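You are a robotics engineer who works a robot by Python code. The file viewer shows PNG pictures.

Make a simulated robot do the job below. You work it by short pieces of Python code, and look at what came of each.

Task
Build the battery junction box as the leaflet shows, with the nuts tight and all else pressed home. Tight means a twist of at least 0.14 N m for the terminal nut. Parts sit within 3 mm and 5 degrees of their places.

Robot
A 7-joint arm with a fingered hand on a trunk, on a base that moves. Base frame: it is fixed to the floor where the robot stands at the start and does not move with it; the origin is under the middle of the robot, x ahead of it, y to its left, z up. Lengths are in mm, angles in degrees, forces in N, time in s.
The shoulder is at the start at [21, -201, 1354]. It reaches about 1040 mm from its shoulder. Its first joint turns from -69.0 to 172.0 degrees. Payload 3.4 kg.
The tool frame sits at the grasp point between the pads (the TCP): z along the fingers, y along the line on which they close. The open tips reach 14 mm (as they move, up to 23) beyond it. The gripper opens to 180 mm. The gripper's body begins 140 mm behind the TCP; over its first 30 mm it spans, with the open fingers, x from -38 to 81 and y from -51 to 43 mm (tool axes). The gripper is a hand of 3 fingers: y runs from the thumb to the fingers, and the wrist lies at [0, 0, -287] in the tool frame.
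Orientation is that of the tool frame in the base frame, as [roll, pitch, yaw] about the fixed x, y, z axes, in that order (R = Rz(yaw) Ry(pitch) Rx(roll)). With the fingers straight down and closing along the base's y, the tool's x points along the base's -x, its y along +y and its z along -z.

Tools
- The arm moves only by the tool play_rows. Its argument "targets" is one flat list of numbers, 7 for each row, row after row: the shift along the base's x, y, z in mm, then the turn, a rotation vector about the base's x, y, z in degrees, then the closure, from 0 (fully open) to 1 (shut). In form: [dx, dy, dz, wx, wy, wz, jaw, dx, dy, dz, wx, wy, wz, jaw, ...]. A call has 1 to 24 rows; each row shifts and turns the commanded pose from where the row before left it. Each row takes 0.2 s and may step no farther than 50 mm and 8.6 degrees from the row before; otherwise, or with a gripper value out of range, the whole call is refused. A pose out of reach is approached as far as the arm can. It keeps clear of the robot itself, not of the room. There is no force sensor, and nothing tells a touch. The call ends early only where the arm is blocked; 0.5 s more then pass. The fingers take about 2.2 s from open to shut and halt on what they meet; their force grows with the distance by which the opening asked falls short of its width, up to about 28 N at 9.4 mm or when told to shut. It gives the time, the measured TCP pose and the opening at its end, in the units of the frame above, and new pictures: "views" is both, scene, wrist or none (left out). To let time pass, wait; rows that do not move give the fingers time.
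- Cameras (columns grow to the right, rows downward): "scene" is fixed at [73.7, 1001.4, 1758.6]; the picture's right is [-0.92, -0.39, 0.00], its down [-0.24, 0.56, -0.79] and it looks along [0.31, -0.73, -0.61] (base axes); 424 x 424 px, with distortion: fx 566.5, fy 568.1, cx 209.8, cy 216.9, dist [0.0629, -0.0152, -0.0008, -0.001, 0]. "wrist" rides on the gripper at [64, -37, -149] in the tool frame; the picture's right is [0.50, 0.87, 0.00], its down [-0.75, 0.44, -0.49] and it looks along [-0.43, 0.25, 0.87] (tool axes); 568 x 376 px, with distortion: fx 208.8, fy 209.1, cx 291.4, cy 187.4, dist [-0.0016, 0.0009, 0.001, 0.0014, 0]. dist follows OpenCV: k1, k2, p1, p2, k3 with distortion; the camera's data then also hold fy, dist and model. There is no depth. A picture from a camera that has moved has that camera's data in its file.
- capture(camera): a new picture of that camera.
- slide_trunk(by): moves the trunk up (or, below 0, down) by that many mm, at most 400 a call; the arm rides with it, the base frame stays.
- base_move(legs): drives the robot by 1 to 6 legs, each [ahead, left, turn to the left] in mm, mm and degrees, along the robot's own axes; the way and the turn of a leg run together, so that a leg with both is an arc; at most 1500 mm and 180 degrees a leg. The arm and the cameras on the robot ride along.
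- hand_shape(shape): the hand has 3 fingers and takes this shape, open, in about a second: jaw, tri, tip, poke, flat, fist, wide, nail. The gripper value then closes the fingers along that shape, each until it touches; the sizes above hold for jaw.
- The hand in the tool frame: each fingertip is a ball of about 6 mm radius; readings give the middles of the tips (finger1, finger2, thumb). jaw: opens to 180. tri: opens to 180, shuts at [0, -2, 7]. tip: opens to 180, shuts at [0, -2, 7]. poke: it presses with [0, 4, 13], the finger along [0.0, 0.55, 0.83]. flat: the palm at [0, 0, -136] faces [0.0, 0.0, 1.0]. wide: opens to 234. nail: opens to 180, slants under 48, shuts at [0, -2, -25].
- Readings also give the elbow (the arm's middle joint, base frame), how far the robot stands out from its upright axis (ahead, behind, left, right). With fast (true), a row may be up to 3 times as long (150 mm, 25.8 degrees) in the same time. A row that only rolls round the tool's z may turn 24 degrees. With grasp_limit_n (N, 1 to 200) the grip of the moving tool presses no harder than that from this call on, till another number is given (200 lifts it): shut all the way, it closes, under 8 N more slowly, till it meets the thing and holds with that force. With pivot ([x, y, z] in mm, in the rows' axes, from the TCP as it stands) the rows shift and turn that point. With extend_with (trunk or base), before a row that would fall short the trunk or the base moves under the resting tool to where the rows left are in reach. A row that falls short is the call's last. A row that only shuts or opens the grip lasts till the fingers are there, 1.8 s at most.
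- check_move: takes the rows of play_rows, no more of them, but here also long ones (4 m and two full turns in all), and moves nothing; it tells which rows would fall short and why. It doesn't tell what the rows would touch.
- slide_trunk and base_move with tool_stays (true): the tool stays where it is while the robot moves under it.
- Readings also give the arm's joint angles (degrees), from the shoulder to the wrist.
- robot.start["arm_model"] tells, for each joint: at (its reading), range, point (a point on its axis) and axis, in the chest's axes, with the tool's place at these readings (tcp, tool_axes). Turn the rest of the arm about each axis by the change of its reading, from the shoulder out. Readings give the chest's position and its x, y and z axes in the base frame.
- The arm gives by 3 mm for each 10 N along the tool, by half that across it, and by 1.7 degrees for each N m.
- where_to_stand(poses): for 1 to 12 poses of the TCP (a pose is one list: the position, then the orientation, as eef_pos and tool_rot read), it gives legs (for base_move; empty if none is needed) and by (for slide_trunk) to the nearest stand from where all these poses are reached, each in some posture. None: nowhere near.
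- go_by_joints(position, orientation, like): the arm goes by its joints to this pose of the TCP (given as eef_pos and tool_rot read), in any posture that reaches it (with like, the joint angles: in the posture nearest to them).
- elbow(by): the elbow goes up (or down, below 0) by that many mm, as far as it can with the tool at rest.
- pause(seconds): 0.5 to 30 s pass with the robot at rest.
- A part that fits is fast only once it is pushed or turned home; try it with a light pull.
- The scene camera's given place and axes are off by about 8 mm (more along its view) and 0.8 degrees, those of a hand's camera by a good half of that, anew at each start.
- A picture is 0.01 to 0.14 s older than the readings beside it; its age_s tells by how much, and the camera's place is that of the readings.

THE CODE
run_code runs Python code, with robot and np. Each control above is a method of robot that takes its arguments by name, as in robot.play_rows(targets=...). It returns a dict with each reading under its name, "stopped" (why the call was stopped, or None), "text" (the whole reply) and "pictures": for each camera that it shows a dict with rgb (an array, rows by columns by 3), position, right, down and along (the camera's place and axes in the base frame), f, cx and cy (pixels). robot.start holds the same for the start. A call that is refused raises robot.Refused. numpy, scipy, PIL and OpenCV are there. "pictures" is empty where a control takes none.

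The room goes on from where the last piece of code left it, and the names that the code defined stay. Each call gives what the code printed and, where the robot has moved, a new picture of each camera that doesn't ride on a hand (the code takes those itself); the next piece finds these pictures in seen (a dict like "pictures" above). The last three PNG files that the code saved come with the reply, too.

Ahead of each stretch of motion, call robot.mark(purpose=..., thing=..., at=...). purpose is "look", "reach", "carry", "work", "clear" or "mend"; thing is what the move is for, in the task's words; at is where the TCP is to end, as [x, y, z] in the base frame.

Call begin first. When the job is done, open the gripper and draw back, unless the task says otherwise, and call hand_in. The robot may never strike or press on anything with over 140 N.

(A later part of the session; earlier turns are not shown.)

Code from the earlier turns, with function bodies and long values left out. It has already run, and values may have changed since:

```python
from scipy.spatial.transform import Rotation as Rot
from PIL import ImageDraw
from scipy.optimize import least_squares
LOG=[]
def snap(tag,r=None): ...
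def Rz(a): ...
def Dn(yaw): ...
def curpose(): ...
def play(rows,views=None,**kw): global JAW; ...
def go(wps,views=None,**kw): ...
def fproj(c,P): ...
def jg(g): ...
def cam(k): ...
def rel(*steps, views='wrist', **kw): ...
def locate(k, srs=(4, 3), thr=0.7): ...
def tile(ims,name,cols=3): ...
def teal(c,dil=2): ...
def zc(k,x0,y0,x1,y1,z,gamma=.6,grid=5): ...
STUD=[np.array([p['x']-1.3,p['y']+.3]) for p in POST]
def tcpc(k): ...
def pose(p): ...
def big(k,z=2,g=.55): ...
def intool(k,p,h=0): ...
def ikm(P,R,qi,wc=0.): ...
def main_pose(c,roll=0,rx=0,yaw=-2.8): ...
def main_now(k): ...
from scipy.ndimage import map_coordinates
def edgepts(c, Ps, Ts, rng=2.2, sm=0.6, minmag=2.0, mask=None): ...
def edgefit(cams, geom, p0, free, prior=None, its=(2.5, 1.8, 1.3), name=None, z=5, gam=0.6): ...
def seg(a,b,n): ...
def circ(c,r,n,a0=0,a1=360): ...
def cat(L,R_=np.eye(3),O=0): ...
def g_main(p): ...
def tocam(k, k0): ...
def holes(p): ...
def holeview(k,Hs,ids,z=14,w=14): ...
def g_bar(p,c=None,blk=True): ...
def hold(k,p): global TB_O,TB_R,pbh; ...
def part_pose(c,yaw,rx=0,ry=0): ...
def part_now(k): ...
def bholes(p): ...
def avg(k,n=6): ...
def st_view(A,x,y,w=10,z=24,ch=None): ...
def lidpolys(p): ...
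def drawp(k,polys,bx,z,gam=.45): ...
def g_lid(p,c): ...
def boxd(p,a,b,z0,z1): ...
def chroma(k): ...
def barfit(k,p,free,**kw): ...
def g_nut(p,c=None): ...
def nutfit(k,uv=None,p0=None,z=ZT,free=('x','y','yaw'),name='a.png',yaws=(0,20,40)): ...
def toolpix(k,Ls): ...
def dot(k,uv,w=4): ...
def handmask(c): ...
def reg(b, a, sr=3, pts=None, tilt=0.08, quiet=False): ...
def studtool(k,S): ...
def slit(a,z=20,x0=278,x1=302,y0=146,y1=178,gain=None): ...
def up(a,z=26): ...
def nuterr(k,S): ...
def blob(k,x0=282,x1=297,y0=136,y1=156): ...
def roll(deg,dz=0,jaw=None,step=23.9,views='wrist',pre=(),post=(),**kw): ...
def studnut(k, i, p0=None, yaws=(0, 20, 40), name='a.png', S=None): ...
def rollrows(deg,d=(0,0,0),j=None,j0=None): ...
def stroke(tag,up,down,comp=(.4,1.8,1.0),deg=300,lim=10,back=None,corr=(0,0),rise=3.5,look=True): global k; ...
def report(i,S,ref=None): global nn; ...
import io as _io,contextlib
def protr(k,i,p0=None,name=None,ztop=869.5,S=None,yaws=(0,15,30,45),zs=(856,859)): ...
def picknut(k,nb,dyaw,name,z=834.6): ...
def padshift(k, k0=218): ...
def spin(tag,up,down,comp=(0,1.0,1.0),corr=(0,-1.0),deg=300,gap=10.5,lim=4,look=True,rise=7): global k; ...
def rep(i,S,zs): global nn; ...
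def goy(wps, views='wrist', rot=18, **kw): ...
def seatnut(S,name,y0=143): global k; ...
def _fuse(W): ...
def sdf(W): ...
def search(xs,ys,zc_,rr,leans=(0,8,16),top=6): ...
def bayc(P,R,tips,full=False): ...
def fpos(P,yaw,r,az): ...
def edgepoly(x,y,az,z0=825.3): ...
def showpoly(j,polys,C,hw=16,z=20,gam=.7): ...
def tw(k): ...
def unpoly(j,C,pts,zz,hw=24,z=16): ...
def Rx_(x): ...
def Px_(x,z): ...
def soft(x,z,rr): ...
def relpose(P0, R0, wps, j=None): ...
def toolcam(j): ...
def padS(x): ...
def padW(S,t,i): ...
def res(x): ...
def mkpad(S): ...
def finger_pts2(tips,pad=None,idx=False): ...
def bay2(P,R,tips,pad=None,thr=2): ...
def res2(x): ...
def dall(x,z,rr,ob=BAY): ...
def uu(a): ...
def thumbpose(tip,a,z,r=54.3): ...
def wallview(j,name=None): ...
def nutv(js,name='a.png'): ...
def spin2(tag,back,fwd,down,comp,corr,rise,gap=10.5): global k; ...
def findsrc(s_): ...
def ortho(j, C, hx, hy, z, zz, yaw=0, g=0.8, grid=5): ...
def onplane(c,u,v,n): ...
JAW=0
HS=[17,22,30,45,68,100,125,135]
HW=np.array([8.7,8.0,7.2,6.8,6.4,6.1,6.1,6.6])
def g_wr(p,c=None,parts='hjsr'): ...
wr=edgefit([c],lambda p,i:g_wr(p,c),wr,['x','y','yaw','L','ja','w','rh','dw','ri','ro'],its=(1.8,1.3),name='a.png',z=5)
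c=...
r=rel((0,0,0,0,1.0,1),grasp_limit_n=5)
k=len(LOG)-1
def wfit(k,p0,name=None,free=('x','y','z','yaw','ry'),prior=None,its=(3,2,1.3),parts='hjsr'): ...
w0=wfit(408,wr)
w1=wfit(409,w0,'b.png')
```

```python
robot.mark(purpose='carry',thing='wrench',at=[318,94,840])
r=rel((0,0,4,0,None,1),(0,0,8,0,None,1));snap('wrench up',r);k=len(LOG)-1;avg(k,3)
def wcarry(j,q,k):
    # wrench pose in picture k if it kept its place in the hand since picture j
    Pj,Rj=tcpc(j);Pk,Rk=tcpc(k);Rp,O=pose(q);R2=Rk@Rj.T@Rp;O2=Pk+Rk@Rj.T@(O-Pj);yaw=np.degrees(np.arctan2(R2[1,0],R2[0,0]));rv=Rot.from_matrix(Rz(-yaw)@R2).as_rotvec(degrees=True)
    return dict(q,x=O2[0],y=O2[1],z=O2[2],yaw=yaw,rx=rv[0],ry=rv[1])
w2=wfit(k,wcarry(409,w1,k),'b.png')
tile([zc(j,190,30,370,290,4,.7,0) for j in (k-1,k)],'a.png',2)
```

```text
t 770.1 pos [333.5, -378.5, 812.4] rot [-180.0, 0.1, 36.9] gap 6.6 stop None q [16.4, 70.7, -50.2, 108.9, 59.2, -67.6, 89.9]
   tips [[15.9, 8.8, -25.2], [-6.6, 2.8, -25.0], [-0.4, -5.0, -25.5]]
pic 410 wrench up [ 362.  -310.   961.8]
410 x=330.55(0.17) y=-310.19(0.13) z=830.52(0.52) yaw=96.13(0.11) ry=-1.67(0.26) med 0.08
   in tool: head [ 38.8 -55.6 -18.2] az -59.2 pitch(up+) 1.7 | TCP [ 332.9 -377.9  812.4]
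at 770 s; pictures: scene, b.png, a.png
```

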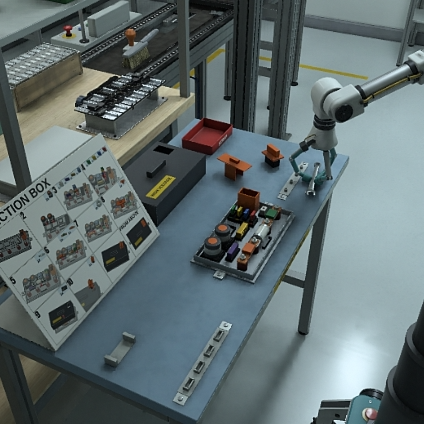

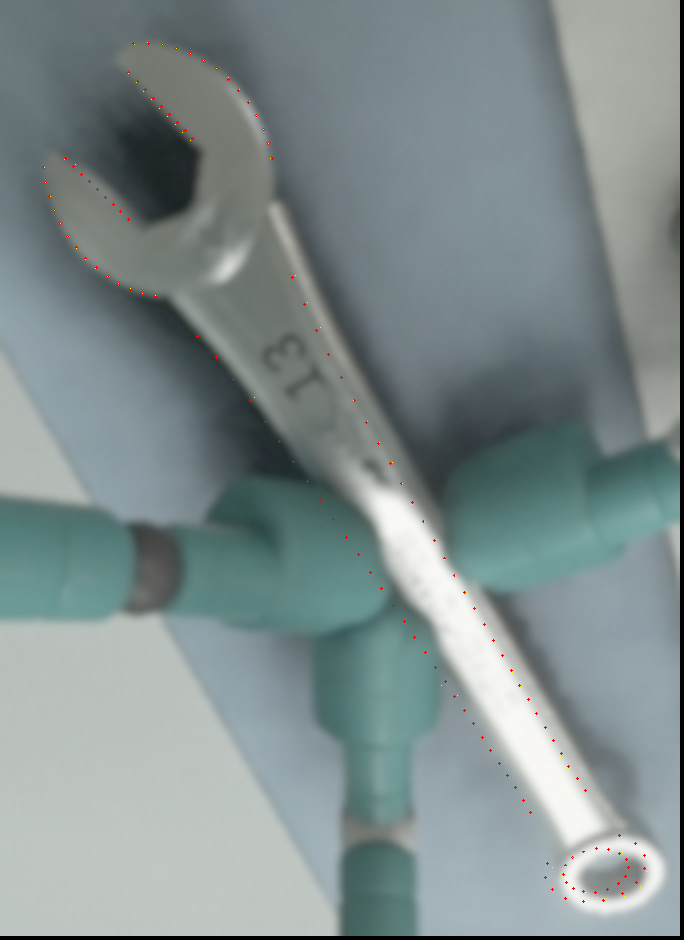

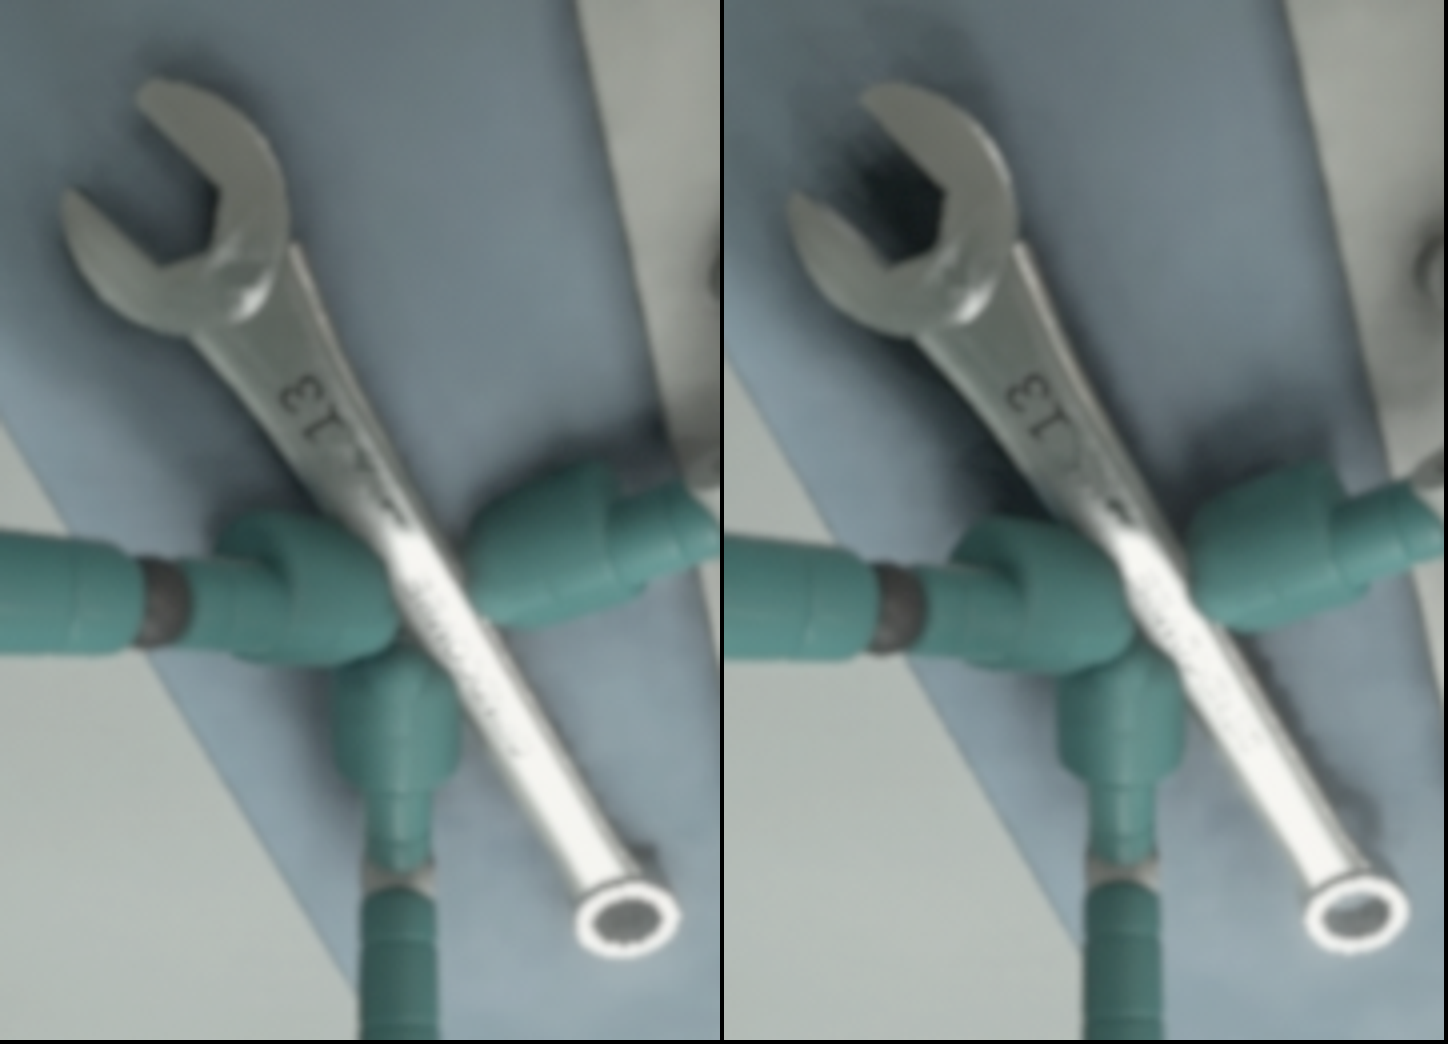

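```python
def wbest(k,p0,name=None,parts='hjsr',dy=(-1.2,0,1.2),dr=(-1.5,0,1.5),prior=None):
    c=cam(k);best=[];g=lambda p,i:g_wr(p,c,parts)
    for a in dy:
        for b in dr:
            p=dict(p0,yaw=p0['yaw']+a,ry=p0['ry']+b)
            with contextlib.redirect_stdout(_io.StringIO()): q=edgefit([c],g,p,['x','y','z','yaw','ry'],prior=prior,its=(2.5,1.6,1.2))
            M=edgepts(c,*g(q,0),1.1);e=((fproj(c,g(q,0)[0])-M[0])*M[1]).sum(1);best.append(((np.minimum(M[2],25)/(1+(e/.4)**2)).sum(),q))
    q=max(best,key=lambda t:t[0])[1];return wfit(k,q,name,prior=prior,its=(1.2,),parts=parts)
for j in (409,410): w2=wbest(j,wcarry(409,w1,j),'b.png')
print(STUD)
for j,i in ((246,3),(276,2),(301,1),(405,0)):
    protr(j,i,zs=(855,))
```

```text
409 x=331.17(0.15) y=-310.11(0.12) z=819.62(0.48) yaw=96.96(0.08) ry=0.28(0.23) med 0.08
   in tool: head [ 38.5 -56.4 -17.5] az -60.0 pitch(up+) -0.1 | TCP [ 334.3 -378.4  802.3]
410 x=330.54(0.14) y=-310.28(0.12) z=830.20(0.49) yaw=97.37(0.08) ry=-0.41(0.22) med 0.07
   in tool: head [ 38.7 -55.5 -17.9] az -60.5 pitch(up+) 0.5 | TCP [ 332.9 -377.9  812.4]
[array([398.1,  53.8]), array([394.5, -16.2]), array([390.4, -99.9]), array([ 387.1, -170.3])]
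246 x=387.99(0.18) y=-169.91(0.17) z=854.49(0.59) yaw=17.64(4.92) af=12.99(0.31) rt=3.06(0.15) med 0.10
276 x=390.05(0.16) y=-99.00(0.16) z=855.52(0.60) yaw=46.95(3.06) af=13.11(0.18) rt=2.99(0.15) med 0.08
301 x=394.68(0.19) y=-14.92(0.17) z=854.13(0.63) yaw=42.27(3.85) af=13.09(0.23) rt=3.14(0.17) med 0.12
405 x=397.88(0.09) y=54.43(0.17) z=855.46(0.53) yaw=40.33(3.14) af=12.78(0.16) rt=3.10(0.14) med 0.10
at 770 s; pictures: b.png
```

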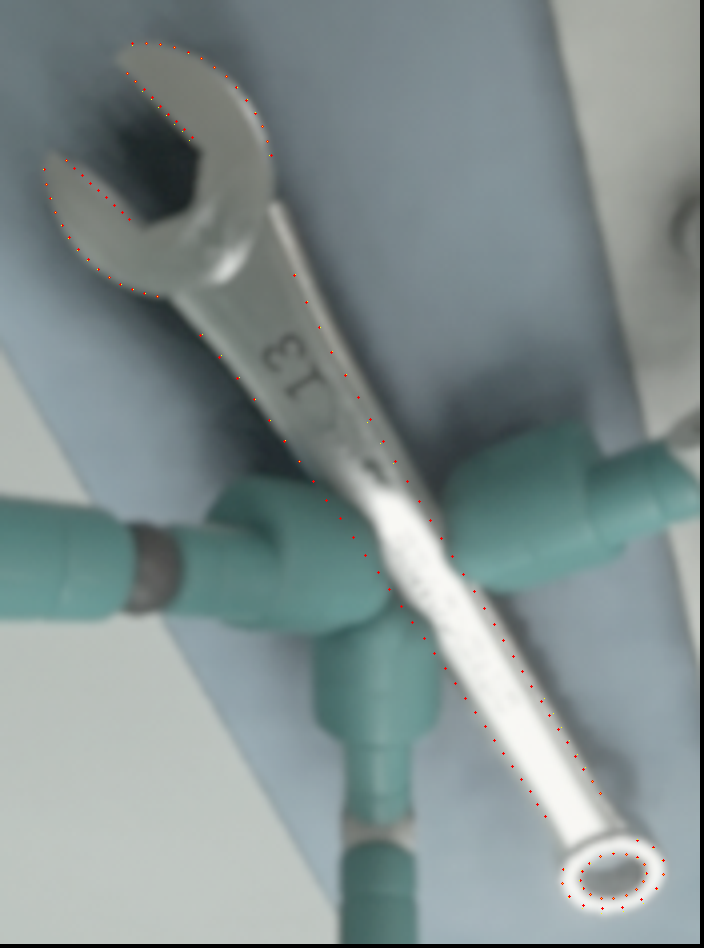

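```python
WH=np.array([38.7,-55.5,-17.7]);WAZ=-60.5
def wtcp(S,J,back,zb):
    # TCP pose that puts the head centre 'back' mm behind the nut S along jaw azimuth J, head underside at zb
    yaw=J-15+WAZ;R=Dn(yaw);H=np.r_[np.array(S[:2])-back*uu(J)[:2],zb];return H-R@WH,R
P,R=wtcp(STUD[3],104,32,858.5);print(P)
robot.mark(purpose='carry',thing='wrench',at=P.tolist())
p0,_=curpose()
r=go([(p0+[0,3,9],None,None,10),(p0+[4,16,24],Dn(36),None,12),(P+[-6,-16,0],Dn(30),None,16),(P,R,None,9)],'wrist');snap('wrench before nut4',r);k=len(LOG)-1;avg(k,4);locate(k)
w3=wbest(k,wcarry(410,w2,k),'b.png');n4=protr(k,3,zs=(855,),name='c.png')
big(k,2,.7).save('a.png')
```

```text
[ 387.3 -268.5  840.8]
t 772.9 pos [388.8, -267.5, 840.8] rot [-180.0, 0.2, 28.5] gap 6.6 stop None q [26.1, 57.4, -52.1, 110.6, 54.8, -82.5, 106.3]
   tips [[15.9, 8.8, -25.2], [-6.6, 2.8, -25.0], [-0.4, -5.0, -25.5]]
pic 411 wrench before nut4 [ 426.5 -204.7  990.7]
locate 411 [0.32, -0.21, -0.11, 0.01, 0.02, 0.01] tabR:0.0
411 x=395.84(0.12) y=-199.98(0.14) z=860.14(0.56) yaw=88.16(0.08) ry=-2.36(0.27) med 0.06
   in tool: head [ 39.2 -55.8 -18.9] az -59.7 pitch(up+) 2.5 | TCP [ 388.  -267.7  841.3]
411 x=387.51(0.17) y=-170.15(0.18) z=859.08(0.58) yaw=40.95(1.41) af=13.20(0.10) rt=3.01(0.20) med 0.08
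at 773 s; pictures: scene, b.png, c.png, a.png
```

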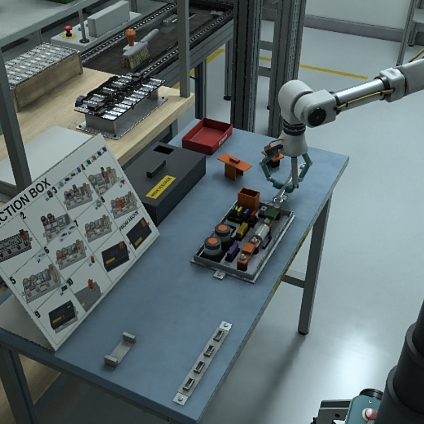

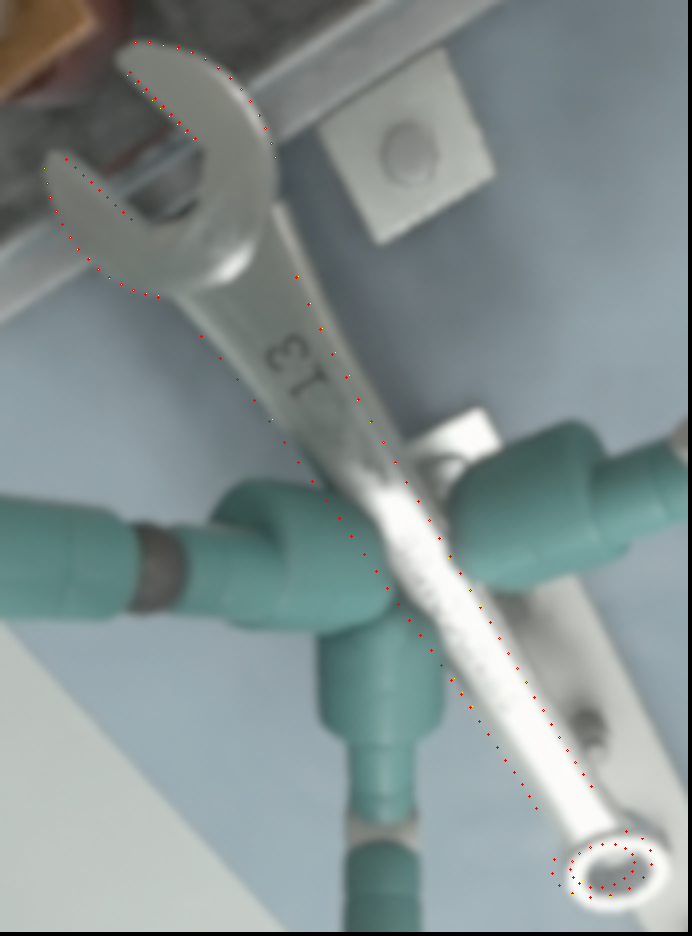

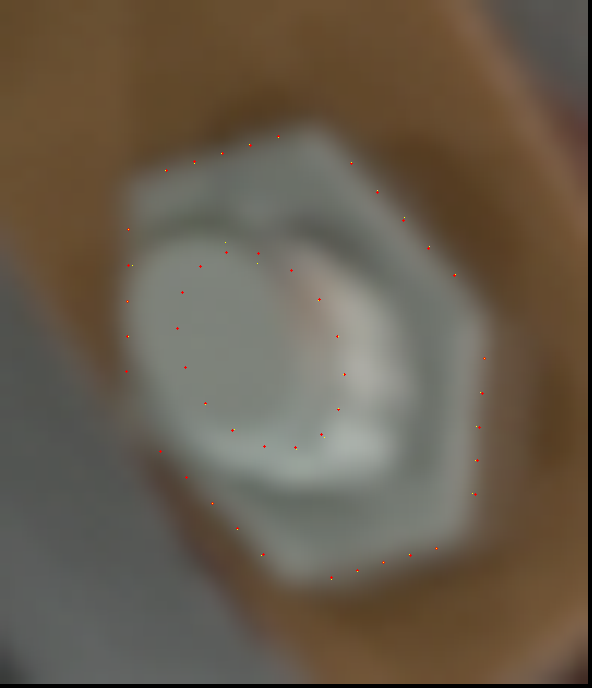

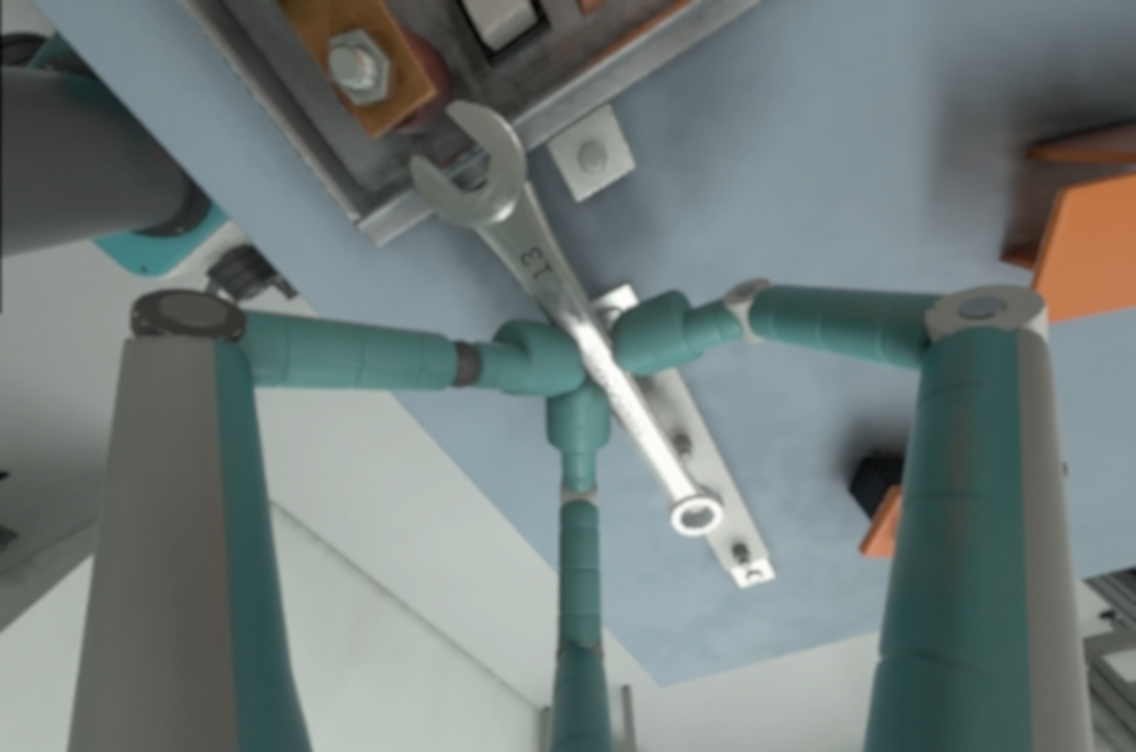

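```python
def ringpx(k,p,sr=14):
    # centre of the bright ring end, by a model annulus
    c=cam(k);R_,O=pose(p);C=O+R_@[-p['L'],0,p['hr']];uv0=fproj(c,C[None])[0];g=c['rgb'].astype('f4').mean(2);t=np.linspace(0,2*np.pi,24,endpoint=False)
    def rr(r): return fproj(c,C+np.c_[r*np.cos(t),r*np.sin(t),0*t]@R_.T)
    A,B,D=rr(8.6),rr(5.0),rr(12.2);d=np.arange(-sr,sr+.01,.25);X,Y=np.meshgrid(d,d)
    s=lambda U:np.mean([map_coordinates(g,[u[1]+Y,u[0]+X],order=1) for u in U],0)
    M=s(A)-.6*s(B)-.4*s(D);i=np.unravel_index(M.argmax(),M.shape);return uv0+[X[i],Y[i]],M.max()
def wtrack(k,p0,name=None,zsd=1.5,quiet=False):
    c=cam(k);rp,sc=ringpx(k,p0);p=dict(p0);free=['x','y','z','yaw','ry']
    for rng in (3,2,1.3):
        m=edgepts(c,*g_wr(p,c,'hj'),rng,mask=teal(c,1))
        def f(x):
            q=dict(p,**dict(zip(free,x)));R_,O=pose(q)
            return np.r_[((fproj(c,g_wr(q,c,'hj')[0])-m[0])*m[1]).sum(1)*np.minimum(m[2]/15,1)/.3,np.tile((fproj(c,(O+R_@[-q['L'],0,q['hr']])[None])[0]-rp)/2.,40),(q['z']-p0['z'])/zsd]
        r=least_squares(f,[p[n] for n in free],loss='soft_l1');p.update(zip(free,r.x))
    P_,R_=tcpc(k);Rp,O=pose(p);ax=R_.T@Rp[:,0]
    if not quiet: print(k,'head',O.round(1),'J %.1f'%(p['yaw']+15),'| in tool',(R_.T@(O-P_)).round(1),'az %.1f'%np.degrees(np.arctan2(ax[1],ax[0])),'pitch %.1f'%-np.degrees(np.arcsin(ax[2])),'ring',rp.round(1),'%.0f'%sc,'TCP',P_.round(1))
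    if name:
        uv=fproj(c,g_wr(p,c)[0]);x0,y0=np.maximum(uv.min(0)-25,0).astype(int);x1,y1=np.minimum(uv.max(0)+10,[568,376]).astype(int);I=zc(c,x0,y0,x1,y1,4,.7,0);d=ImageDraw.Draw(I)
        for a in uv: a=(a-[x0-.5,y0-.5])*4;d.ellipse([*(a-1),*(a+1)],fill=(255,0,0))
        I.save(name)
    return p
w1=wtrack(409,w1);w2=wtrack(410,wcarry(409,w1,410));w3=wtrack(411,wcarry(410,w2,411),'b.png')
def nutyaw(k,i,yaw=42,z=855.,name=None,S=None):
    c=cam(k);S=STUD[i] if S is None else S;g=lambda p,j:(g_nut(p,c)[0][:30],g_nut(p,c)[1][:30])
    print(k,end=' ');return edgefit([c],g,dict(x=S[0],y=S[1],z=z,yaw=yaw,af=13.1,h=6.8,d=8.3),['x','y','yaw','af'],its=(3,2,1.3),name=name,z=12)
n4=nutyaw(411,3,name='c.png')
c=cam(411);print(edgefit([c],lambda p,j:circ((p['x'],p['y'],869.5),p['r'],16),dict(x=n4['x'],y=n4['y'],r=3.),['x','y','r'],its=(2,1.3),name='a.png',z=16))
```

```text
409 head [ 331.2 -310.1  819.8] J 111.9 | in tool [ 38.6 -56.4 -17.6] az -59.9 pitch -0.1 ring [346.3 260.1] 116 TCP [ 334.3 -378.4  802.3]
410 head [ 330.4 -310.3  830.2] J 112.3 | in tool [ 38.7 -55.6 -18. ] az -60.4 pitch 0.5 ring [347.7 258.8] 105 TCP [ 332.9 -377.9  812.4]
411 head [ 395.8 -200.1  860.3] J 104.2 | in tool [ 39.1 -55.7 -19.1] az -60.7 pitch 1.2 ring [347.9 258.4] 105 TCP [ 388.  -267.7  841.3]
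411 x=386.26(0.07) y=-168.84(0.05) yaw=41.03(1.54) af=13.64(0.08) med 0.08
x=386.23(0.11) y=-168.86(0.10) r=3.01(0.07) med 0.07
{'x': np.float64(386.22752351698665), 'y': np.float64(-168.85773377568296), 'r': np.float64(3.00717978321576)}
at 773 s; pictures: b.png, c.png, a.png
```

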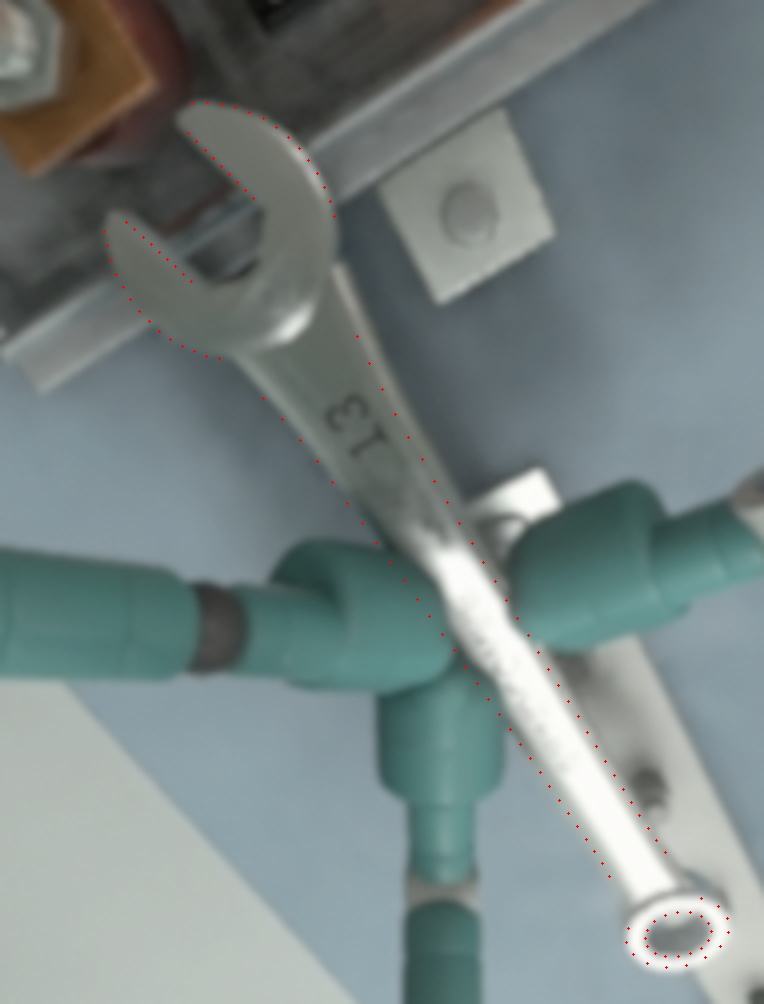

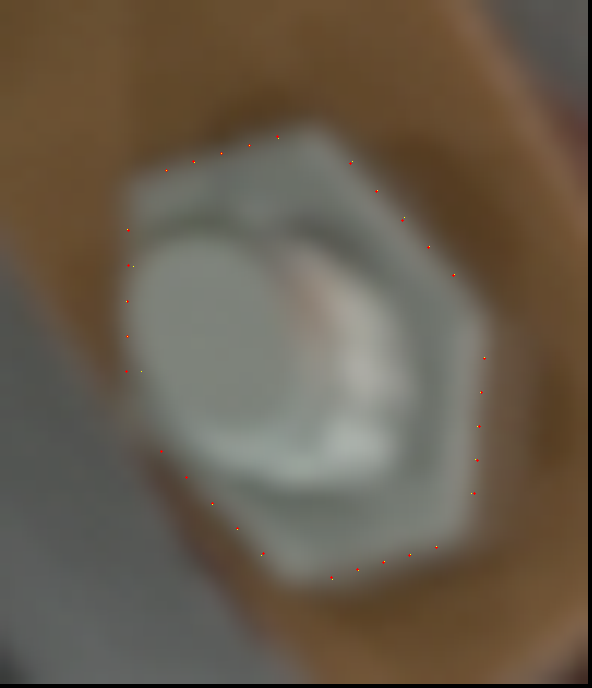

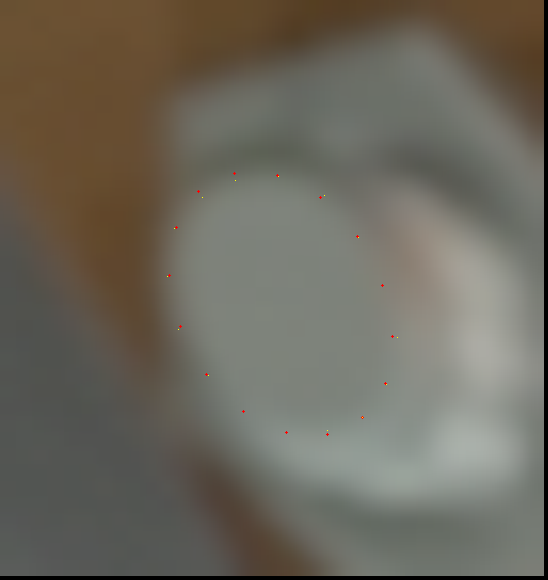

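```python
def wrows(k,w,targets,step=5,rot=4):
    # targets: (head xyz, jaw azimuth[, step]) in the frame of picture k
    P_,_=tcpc(k);H=np.array([w['x'],w['y'],w['z']]);J=w['yaw']+15;off=P_-H;rows=[]
    for t in targets:
        H2=np.array(t[0],float);dJ=(t[1]-J+180)%360-180;n=int(max(1,np.ceil(np.linalg.norm(H2-H)/(t[2] if len(t)>2 else step)),np.ceil(abs(dJ)/rot)))
        for i in range(n):
            o2=Rz(dJ/n)@off;rows.append([*((H2-H)/n+o2-off),0,0,dJ/n,JAW]);off=o2
        H,J=H2,J+dJ
    return rows
def wrel(w,n):
    J=w['yaw']+15;d=np.array([n['x']-w['x'],n['y']-w['y']]);print('   nut in jaw: along %.1f left %.1f, jaw-nut yaw %.1f, head z %.1f'%(d@uu(J)[:2],d@uu(J+90)[:2],(J-n['yaw']+30)%60-30,w['z']))
def hd(n,J,back,z): return np.r_[np.array([n['x'],n['y']])-back*uu(J)[:2],z]
robot.mark(purpose='work',thing='terminal nut',at=(tcpc(k)[0]+[-5,27,-2]).tolist())
w3['z']=859.6;w3['x']-=.15
r=play(wrows(k,w3,[(hd(n4,101.5,19.5,858),101.5)]),'wrist');snap('jaw at nut4',r);k=len(LOG)-1;avg(k,4);locate(k)
w4=wtrack(k,wcarry(411,w3,k),zsd=.5);n4=nutyaw(k,3,41,name='c.png');wrel(w4,n4)
zc(k,165,15,275,125,9,.7,0).save('a.png')
```

```text
t 773.9 pos [379.2, -255.2, 839.1] rot [-179.8, 0.2, 25.7] gap 6.7 stop None q [24.9, 57.1, -51.9, 112.5, 53.7, -83.0, 110.8]
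   tips [[15.9, 8.8, -25.2], [-6.6, 2.8, -25.0], [-0.4, -5.0, -25.5]]
pic 412 jaw at nut4 [ 419.6 -196.1  988.2]
locate 412 [0.19, -1.13, -0.32, 0.04, 0.01, 0.0] tabR:0.1
412 head [ 389.  -188.9  857.3] J 101.4 | in tool [ 38.6 -55.7 -18.8] az -60.7 pitch 1.0 ring [347.6 258.1] 116 TCP [ 378.2 -255.8  838.4]
412 x=386.53(0.08) y=-169.80(0.06) yaw=40.60(1.39) af=13.49(0.09) med 0.10
   nut in jaw: along 19.3 left -1.4, jaw-nut yaw 0.8, head z 857.3
at 774 s; pictures: scene, c.png, a.png
```

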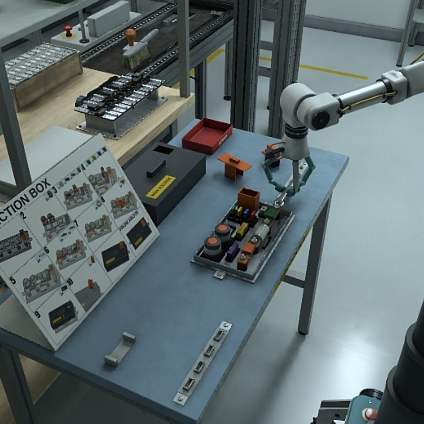

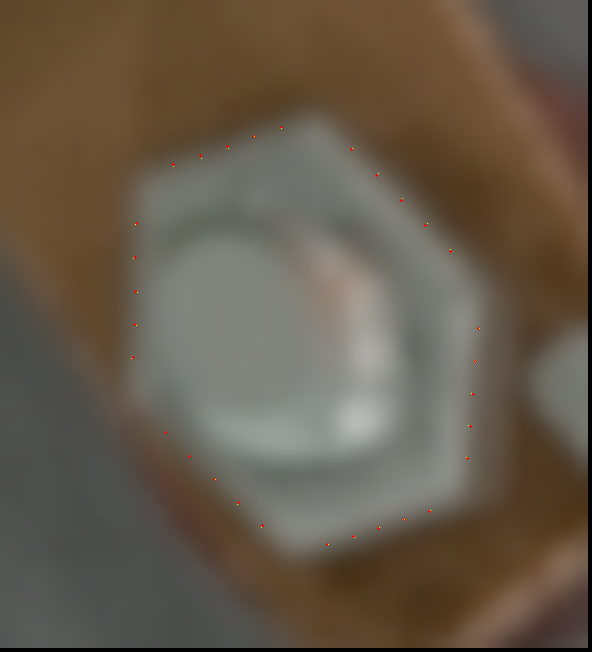

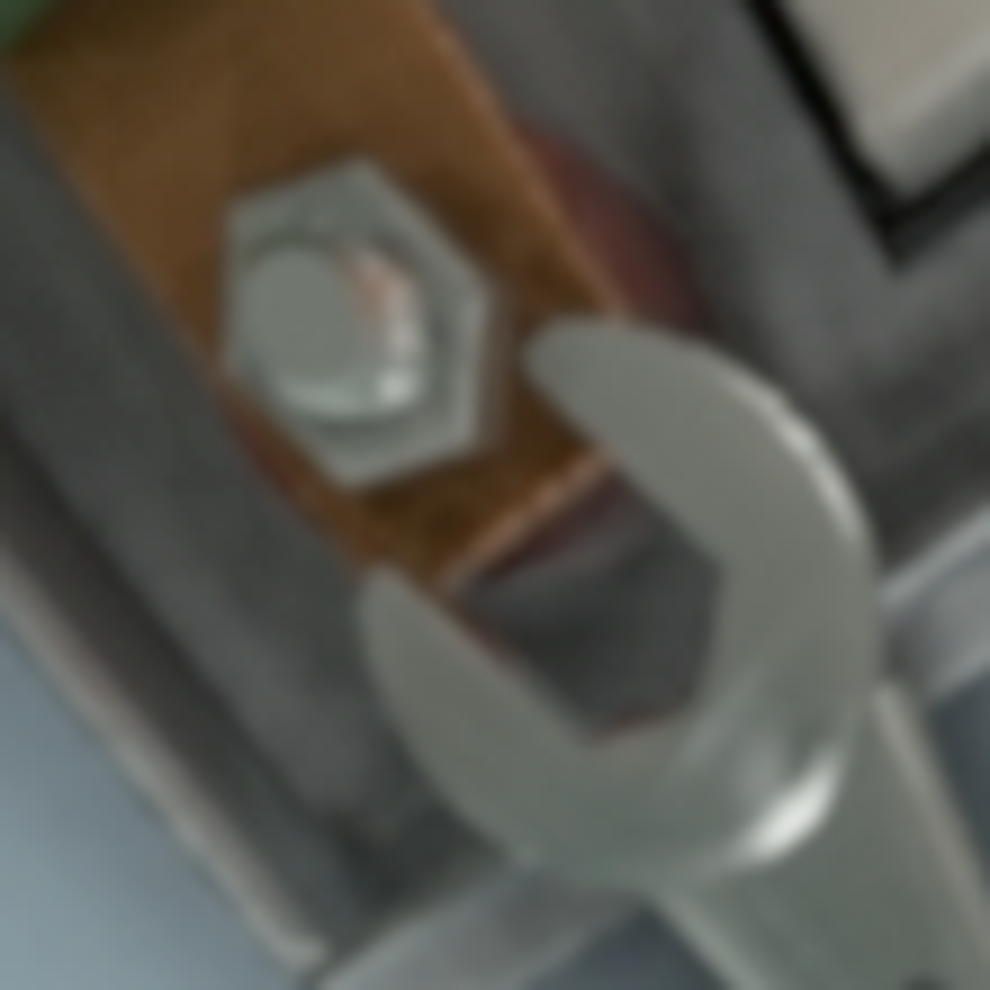

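```python
r=play(wrows(k,w4,[(hd(n4,101,18.8,857.5),101),(hd(n4,101,14.5,857.5),101,2.2)]),'wrist');snap('jaw entering nut4',r);k=len(LOG)-1;avg(k,4);locate(k)
w5=wtrack(k,wcarry(k-1,w4,k),zsd=.5);n5=nutyaw(k,3,41);wrel(w5,n5)
tile([zc(j,175,25,275,125,7,.7,0) for j in (k-1,k)],'a.png',2)
```

```text
t 774.9 pos [378.6, -250.5, 839.1] rot [-179.7, 0.2, 25.7] gap 6.4 stop None q [25.0, 56.6, -52.1, 112.7, 53.4, -83.5, 111.4]
   tips [[15.9, 8.8, -25.2], [-6.6, 2.8, -25.0], [-0.4, -5.0, -25.5]]
pic 413 jaw entering nut4 [ 420.  -189.8  987.7]
locate 413 [0.65, -0.11, -0.11, 0.01, 0.03, 0.01] tabR:0.1
413 head [ 389.6 -183.9  857.2] J 101.2 | in tool [ 39.  -55.2 -18.8] az -60.5 pitch 1.0 ring [347.5 258.2] 116 TCP [ 378.3 -250.5  838.2]
413 x=386.58(0.08) y=-170.16(0.06) yaw=40.21(1.59) af=13.37(0.09) med 0.14
   nut in jaw: along 14.1 left 0.3, jaw-nut yaw 1.0, head z 857.2
at 775 s; pictures: scene, a.png
```

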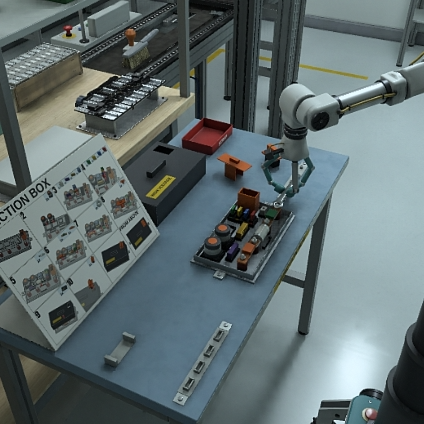

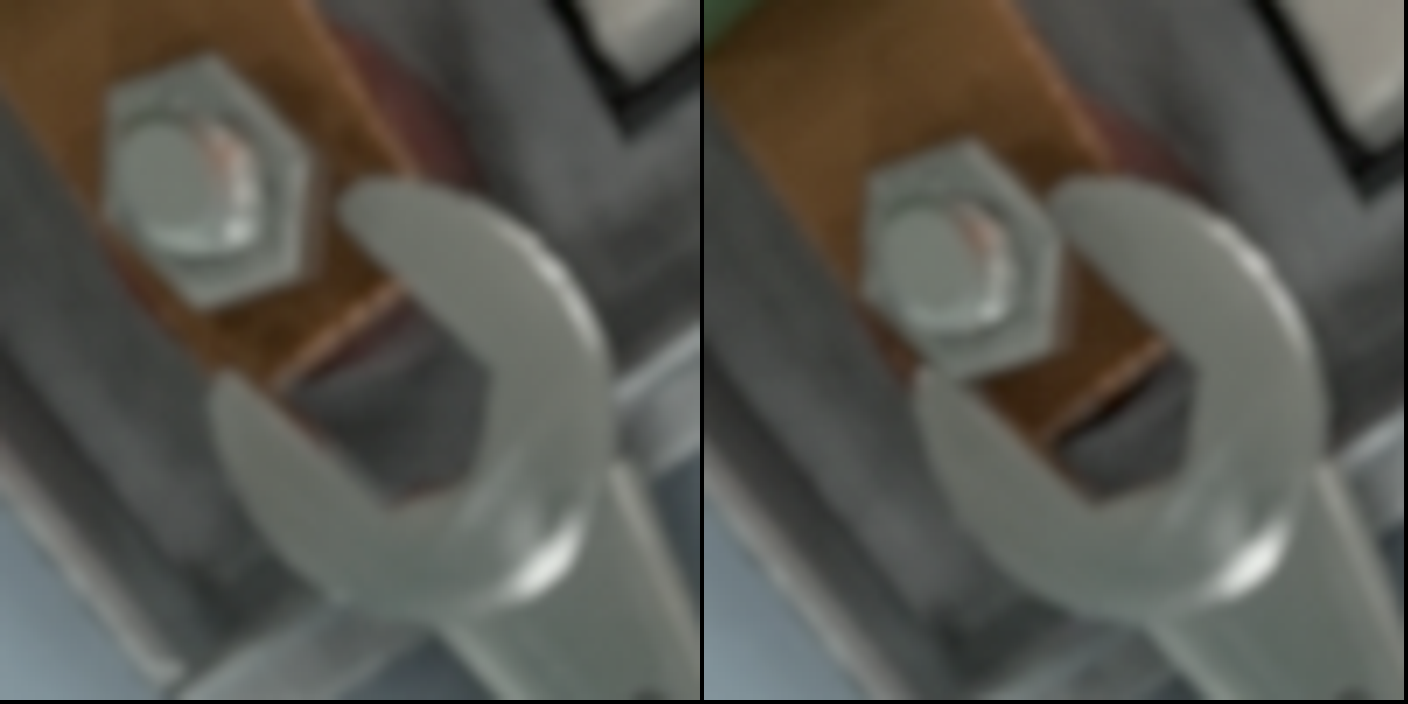

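```python
d=uu(100.8)*9.0;r=play([[d[0]/4,d[1]/4,0,0,0,0,JAW]]*4,'wrist');snap('jaw on nut4',r);k=len(LOG)-1;avg(k,4);locate(k)
w6=wtrack(k,wcarry(k-1,w5,k),zsd=.5)
def studfit(k,S,name=None):
    c=cam(k);print('   stud',end=' ');return edgefit([c],lambda p,j:circ((p['x'],p['y'],869.5),p['r'],16),dict(x=S[0],y=S[1],r=3.),['x','y'],its=(2.5,1.5),name=name,z=16)
s6=studfit(k,(n5['x'],n5['y']));wrel(w6,dict(s6,yaw=40.6))
tile([zc(j,185,35,275,125,8,.7,0) for j in (k-1,k)],'a.png',2)
```

```text
t 776.0 pos [376.6, -242.7, 839.5] rot [-179.8, 0.2, 25.7] gap 6.4 stop None q [25.0, 56.0, -52.3, 113.3, 52.8, -84.1, 112.3]
   tips [[15.9, 8.8, -25.2], [-6.6, 2.8, -25.0], [-0.4, -5.0, -25.5]]
pic 414 jaw on nut4 [ 418.8 -182.1  988.9]
locate 414 [0.18, 0.23, 0.06, -0.01, 0.01, 0.01] tabR:0.0
414 head [ 388.  -176.1  858.3] J 101.0 | in tool [ 39.2 -55.4 -18.8] az -60.3 pitch 0.9 ring [347.2 258.5] 115 TCP [ 376.6 -243.1  839.5]
   stud x=386.31(0.16) y=-170.19(0.12) med 0.03
   nut in jaw: along 6.2 left 0.5, jaw-nut yaw 0.4, head z 858.3
at 776 s; pictures: scene, a.png
```

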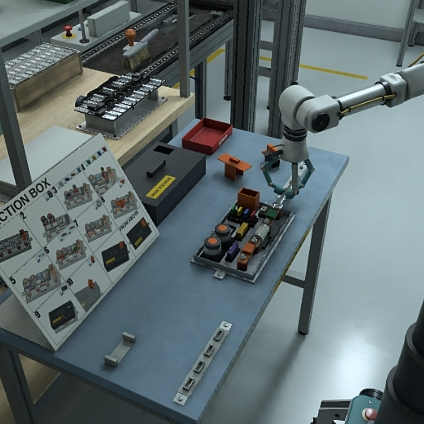

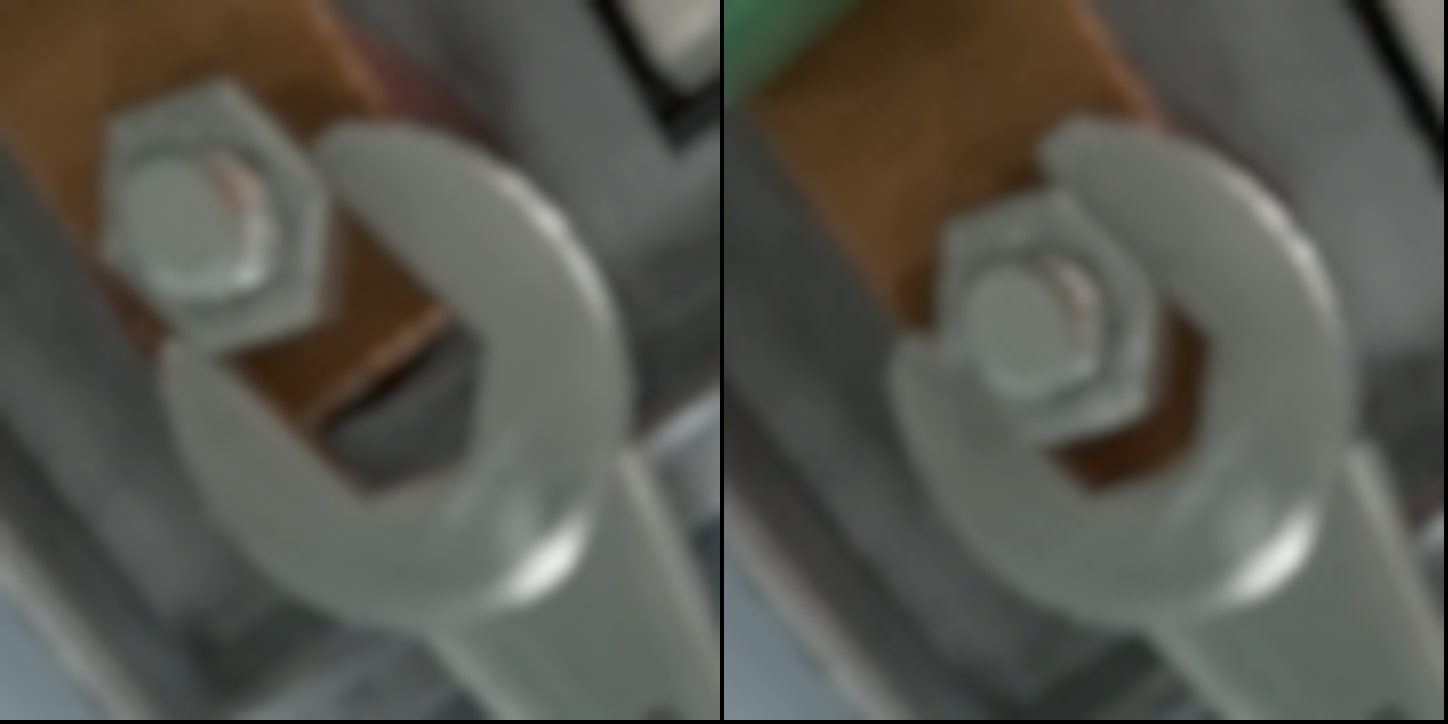

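```python
def swing(k,S,da,n=None,extra=(0,0,0)):
    # turn the whole hand about the stud axis
    off=tcpc(k)[0]-np.r_[S['x'],S['y'],0];n=n or int(np.ceil(abs(da)/2));rows=[]
    for i in range(n): o2=Rz(da/n)@off;rows.append([*(o2-off+np.array(extra)/n),0,0,da/n,JAW]);off=o2
    return rows
def wlook(tag,r,w,S,yaw,z=855.):
    global k
    snap(tag,r);k=len(LOG)-1;avg(k,4);reg(k,k-1,quiet=True)
    w2=wtrack(k,wcarry(k-1,w,k),zsd=.7);s=studfit(k,(S['x'],S['y']));wrel(w2,dict(s,yaw=yaw));return w2,s
r=play(swing(k,s6,-6,3,np.r_[uu(100)[:2]*1.5,-.8]),'wrist');w7,s7=wlook('nut4 swing 6',r,w6,s6,40.6)
tile([zc(j,185,35,275,125,8,.7,0) for j in (k-1,k)]+[zc(j,250,135,340,225,8,.7,0) for j in (k-1,k)],'a.png',2)
```

```text
t 777.1 pos [370.5, -239.4, 838.3] rot [-179.7, 0.3, 19.5] gap 6.3 stop None q [23.4, 55.9, -51.2, 114.4, 52.3, -84.4, 118.9]
   tips [[15.9, 8.8, -25.2], [-6.6, 2.8, -25.0], [-0.4, -5.0, -25.5]]
pic 415 nut4 swing 6 [ 418.5 -184.1  987.6]
reg: too few 1
415 head [ 386.6 -173.8  856.8] J 95.9 | in tool [ 37.9 -56.5 -18.6] az -61.4 pitch 1.2 ring [349.  257.2] 86 TCP [ 369.6 -239.7  838.2]
   stud x=386.19(0.19) y=-169.85(0.11) med 0.00
   nut in jaw: along 4.0 left 0.0, jaw-nut yaw -4.7, head z 856.8
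at 777 s; pictures: scene, a.png
```

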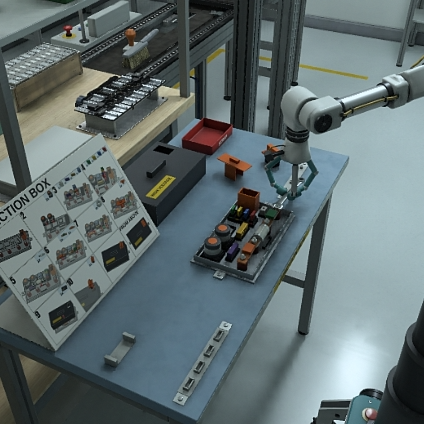

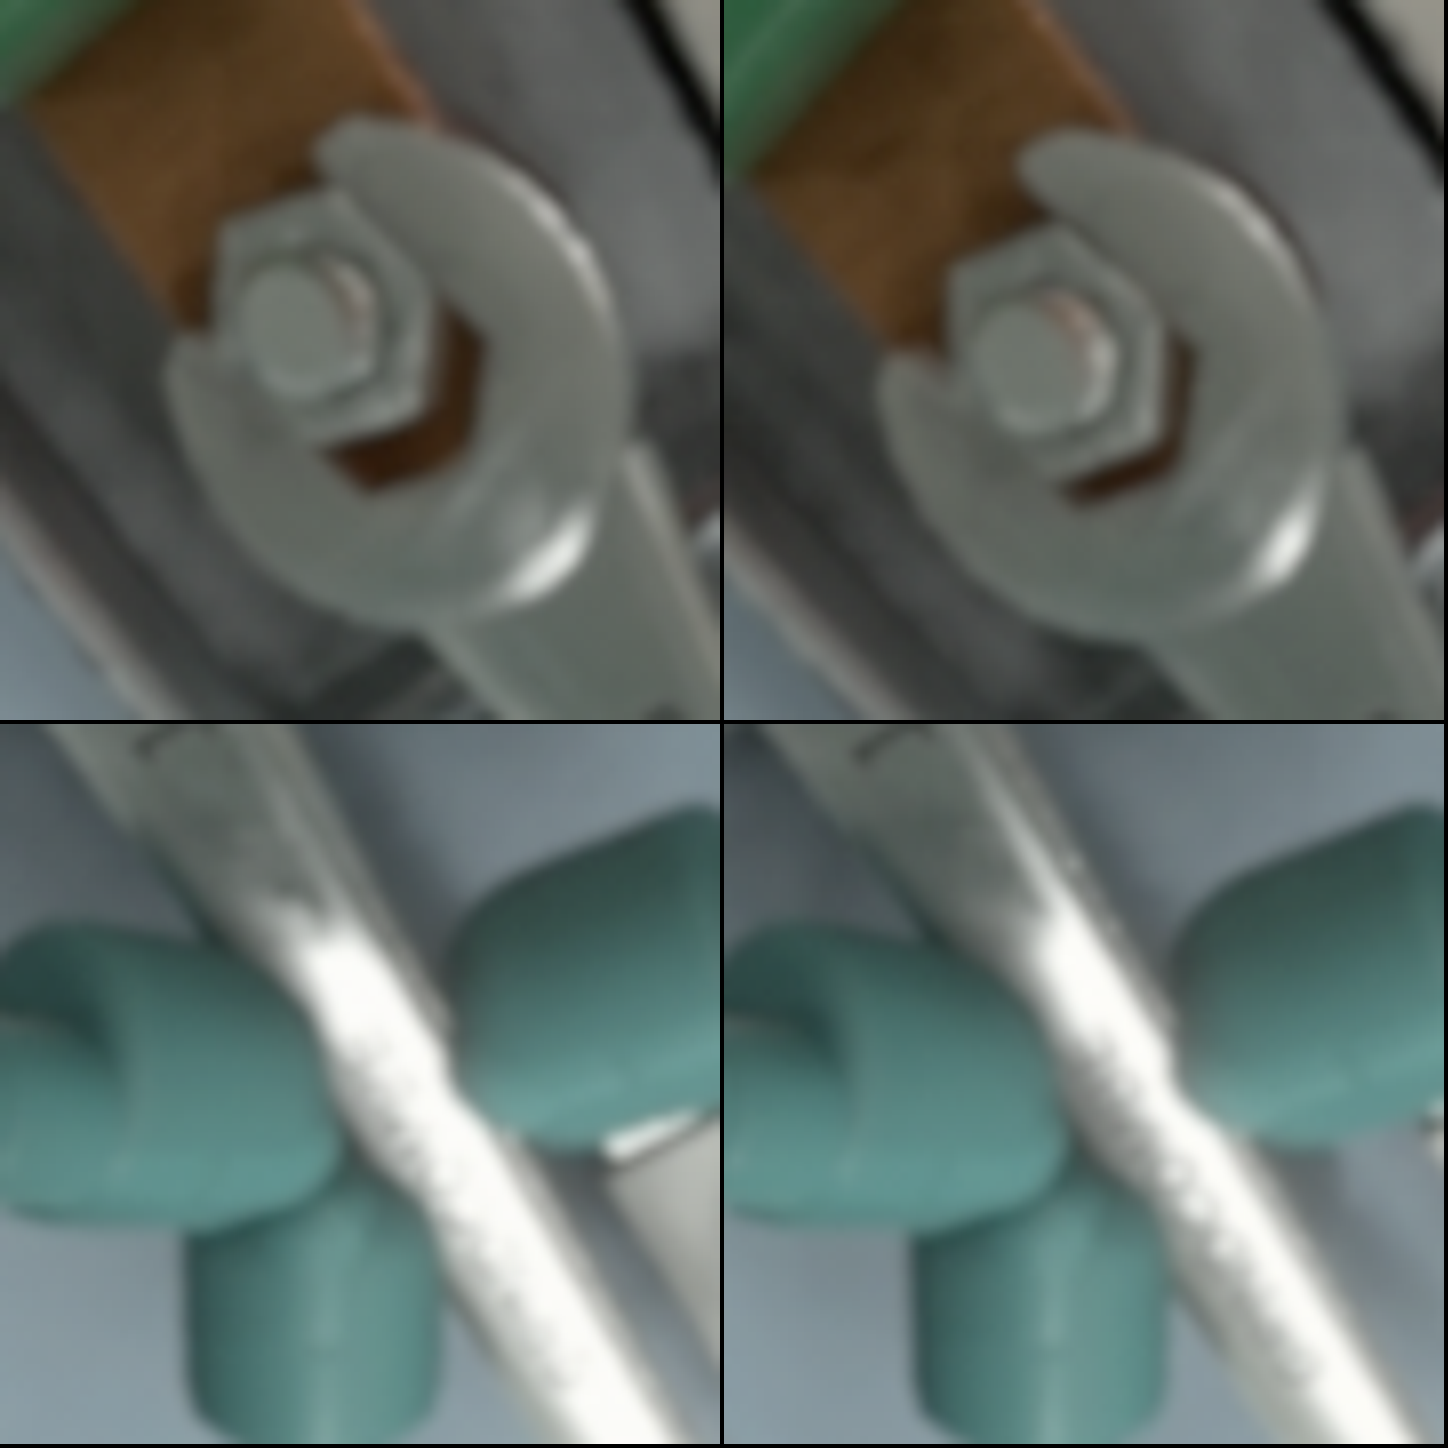

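```python
def wlook(tag,r,w,S,yaw,z=855.):
    global k
    snap(tag,r);k=len(LOG)-1;avg(k,4);locate(k)
    w2=wtrack(k,wcarry(k-1,w,k),zsd=.7);s=studfit(k,(S['x'],S['y']));wrel(w2,dict(s,yaw=yaw));return w2,s
def wshow(js,name='a.png'): tile([zc(j,185,35,275,125,6,.7,0) for j in js]+[zc(j,250,135,340,225,6,.7,0) for j in js],name,len(js))
r=play(swing(k,s7,-6,3),'wrist');w8,s8=wlook('nut4 swing 12',r,w7,s7,40.6);wshow((k-2,k-1,k))
```

```text
t 778.1 pos [362.0, -237.1, 838.9] rot [-179.6, 0.3, 13.7] gap 6.3 stop None q [21.8, 56.1, -50.1, 115.7, 51.7, -84.8, 125.1]
   tips [[15.9, 8.8, -25.2], [-6.6, 2.8, -25.0], [-0.4, -5.0, -25.5]]
pic 416 nut4 swing 12 [ 416.5 -186.8  989. ]
locate 416 [0.14, 0.08, 0.01, -0.0, 0.01, 0.0] tabR:0.0
416 head [ 386.7 -173.8  858.1] J 89.6 | in tool [ 38.6 -55.8 -18.4] az -60.9 pitch 0.8 ring [348.3 258. ] 50 TCP [ 362.2 -237.1  839.6]
   stud x=386.46(0.17) y=-169.60(0.10) med 0.00
   nut in jaw: along 4.2 left 0.3, jaw-nut yaw -11.0, head z 858.1
at 778 s; pictures: scene, a.png
```

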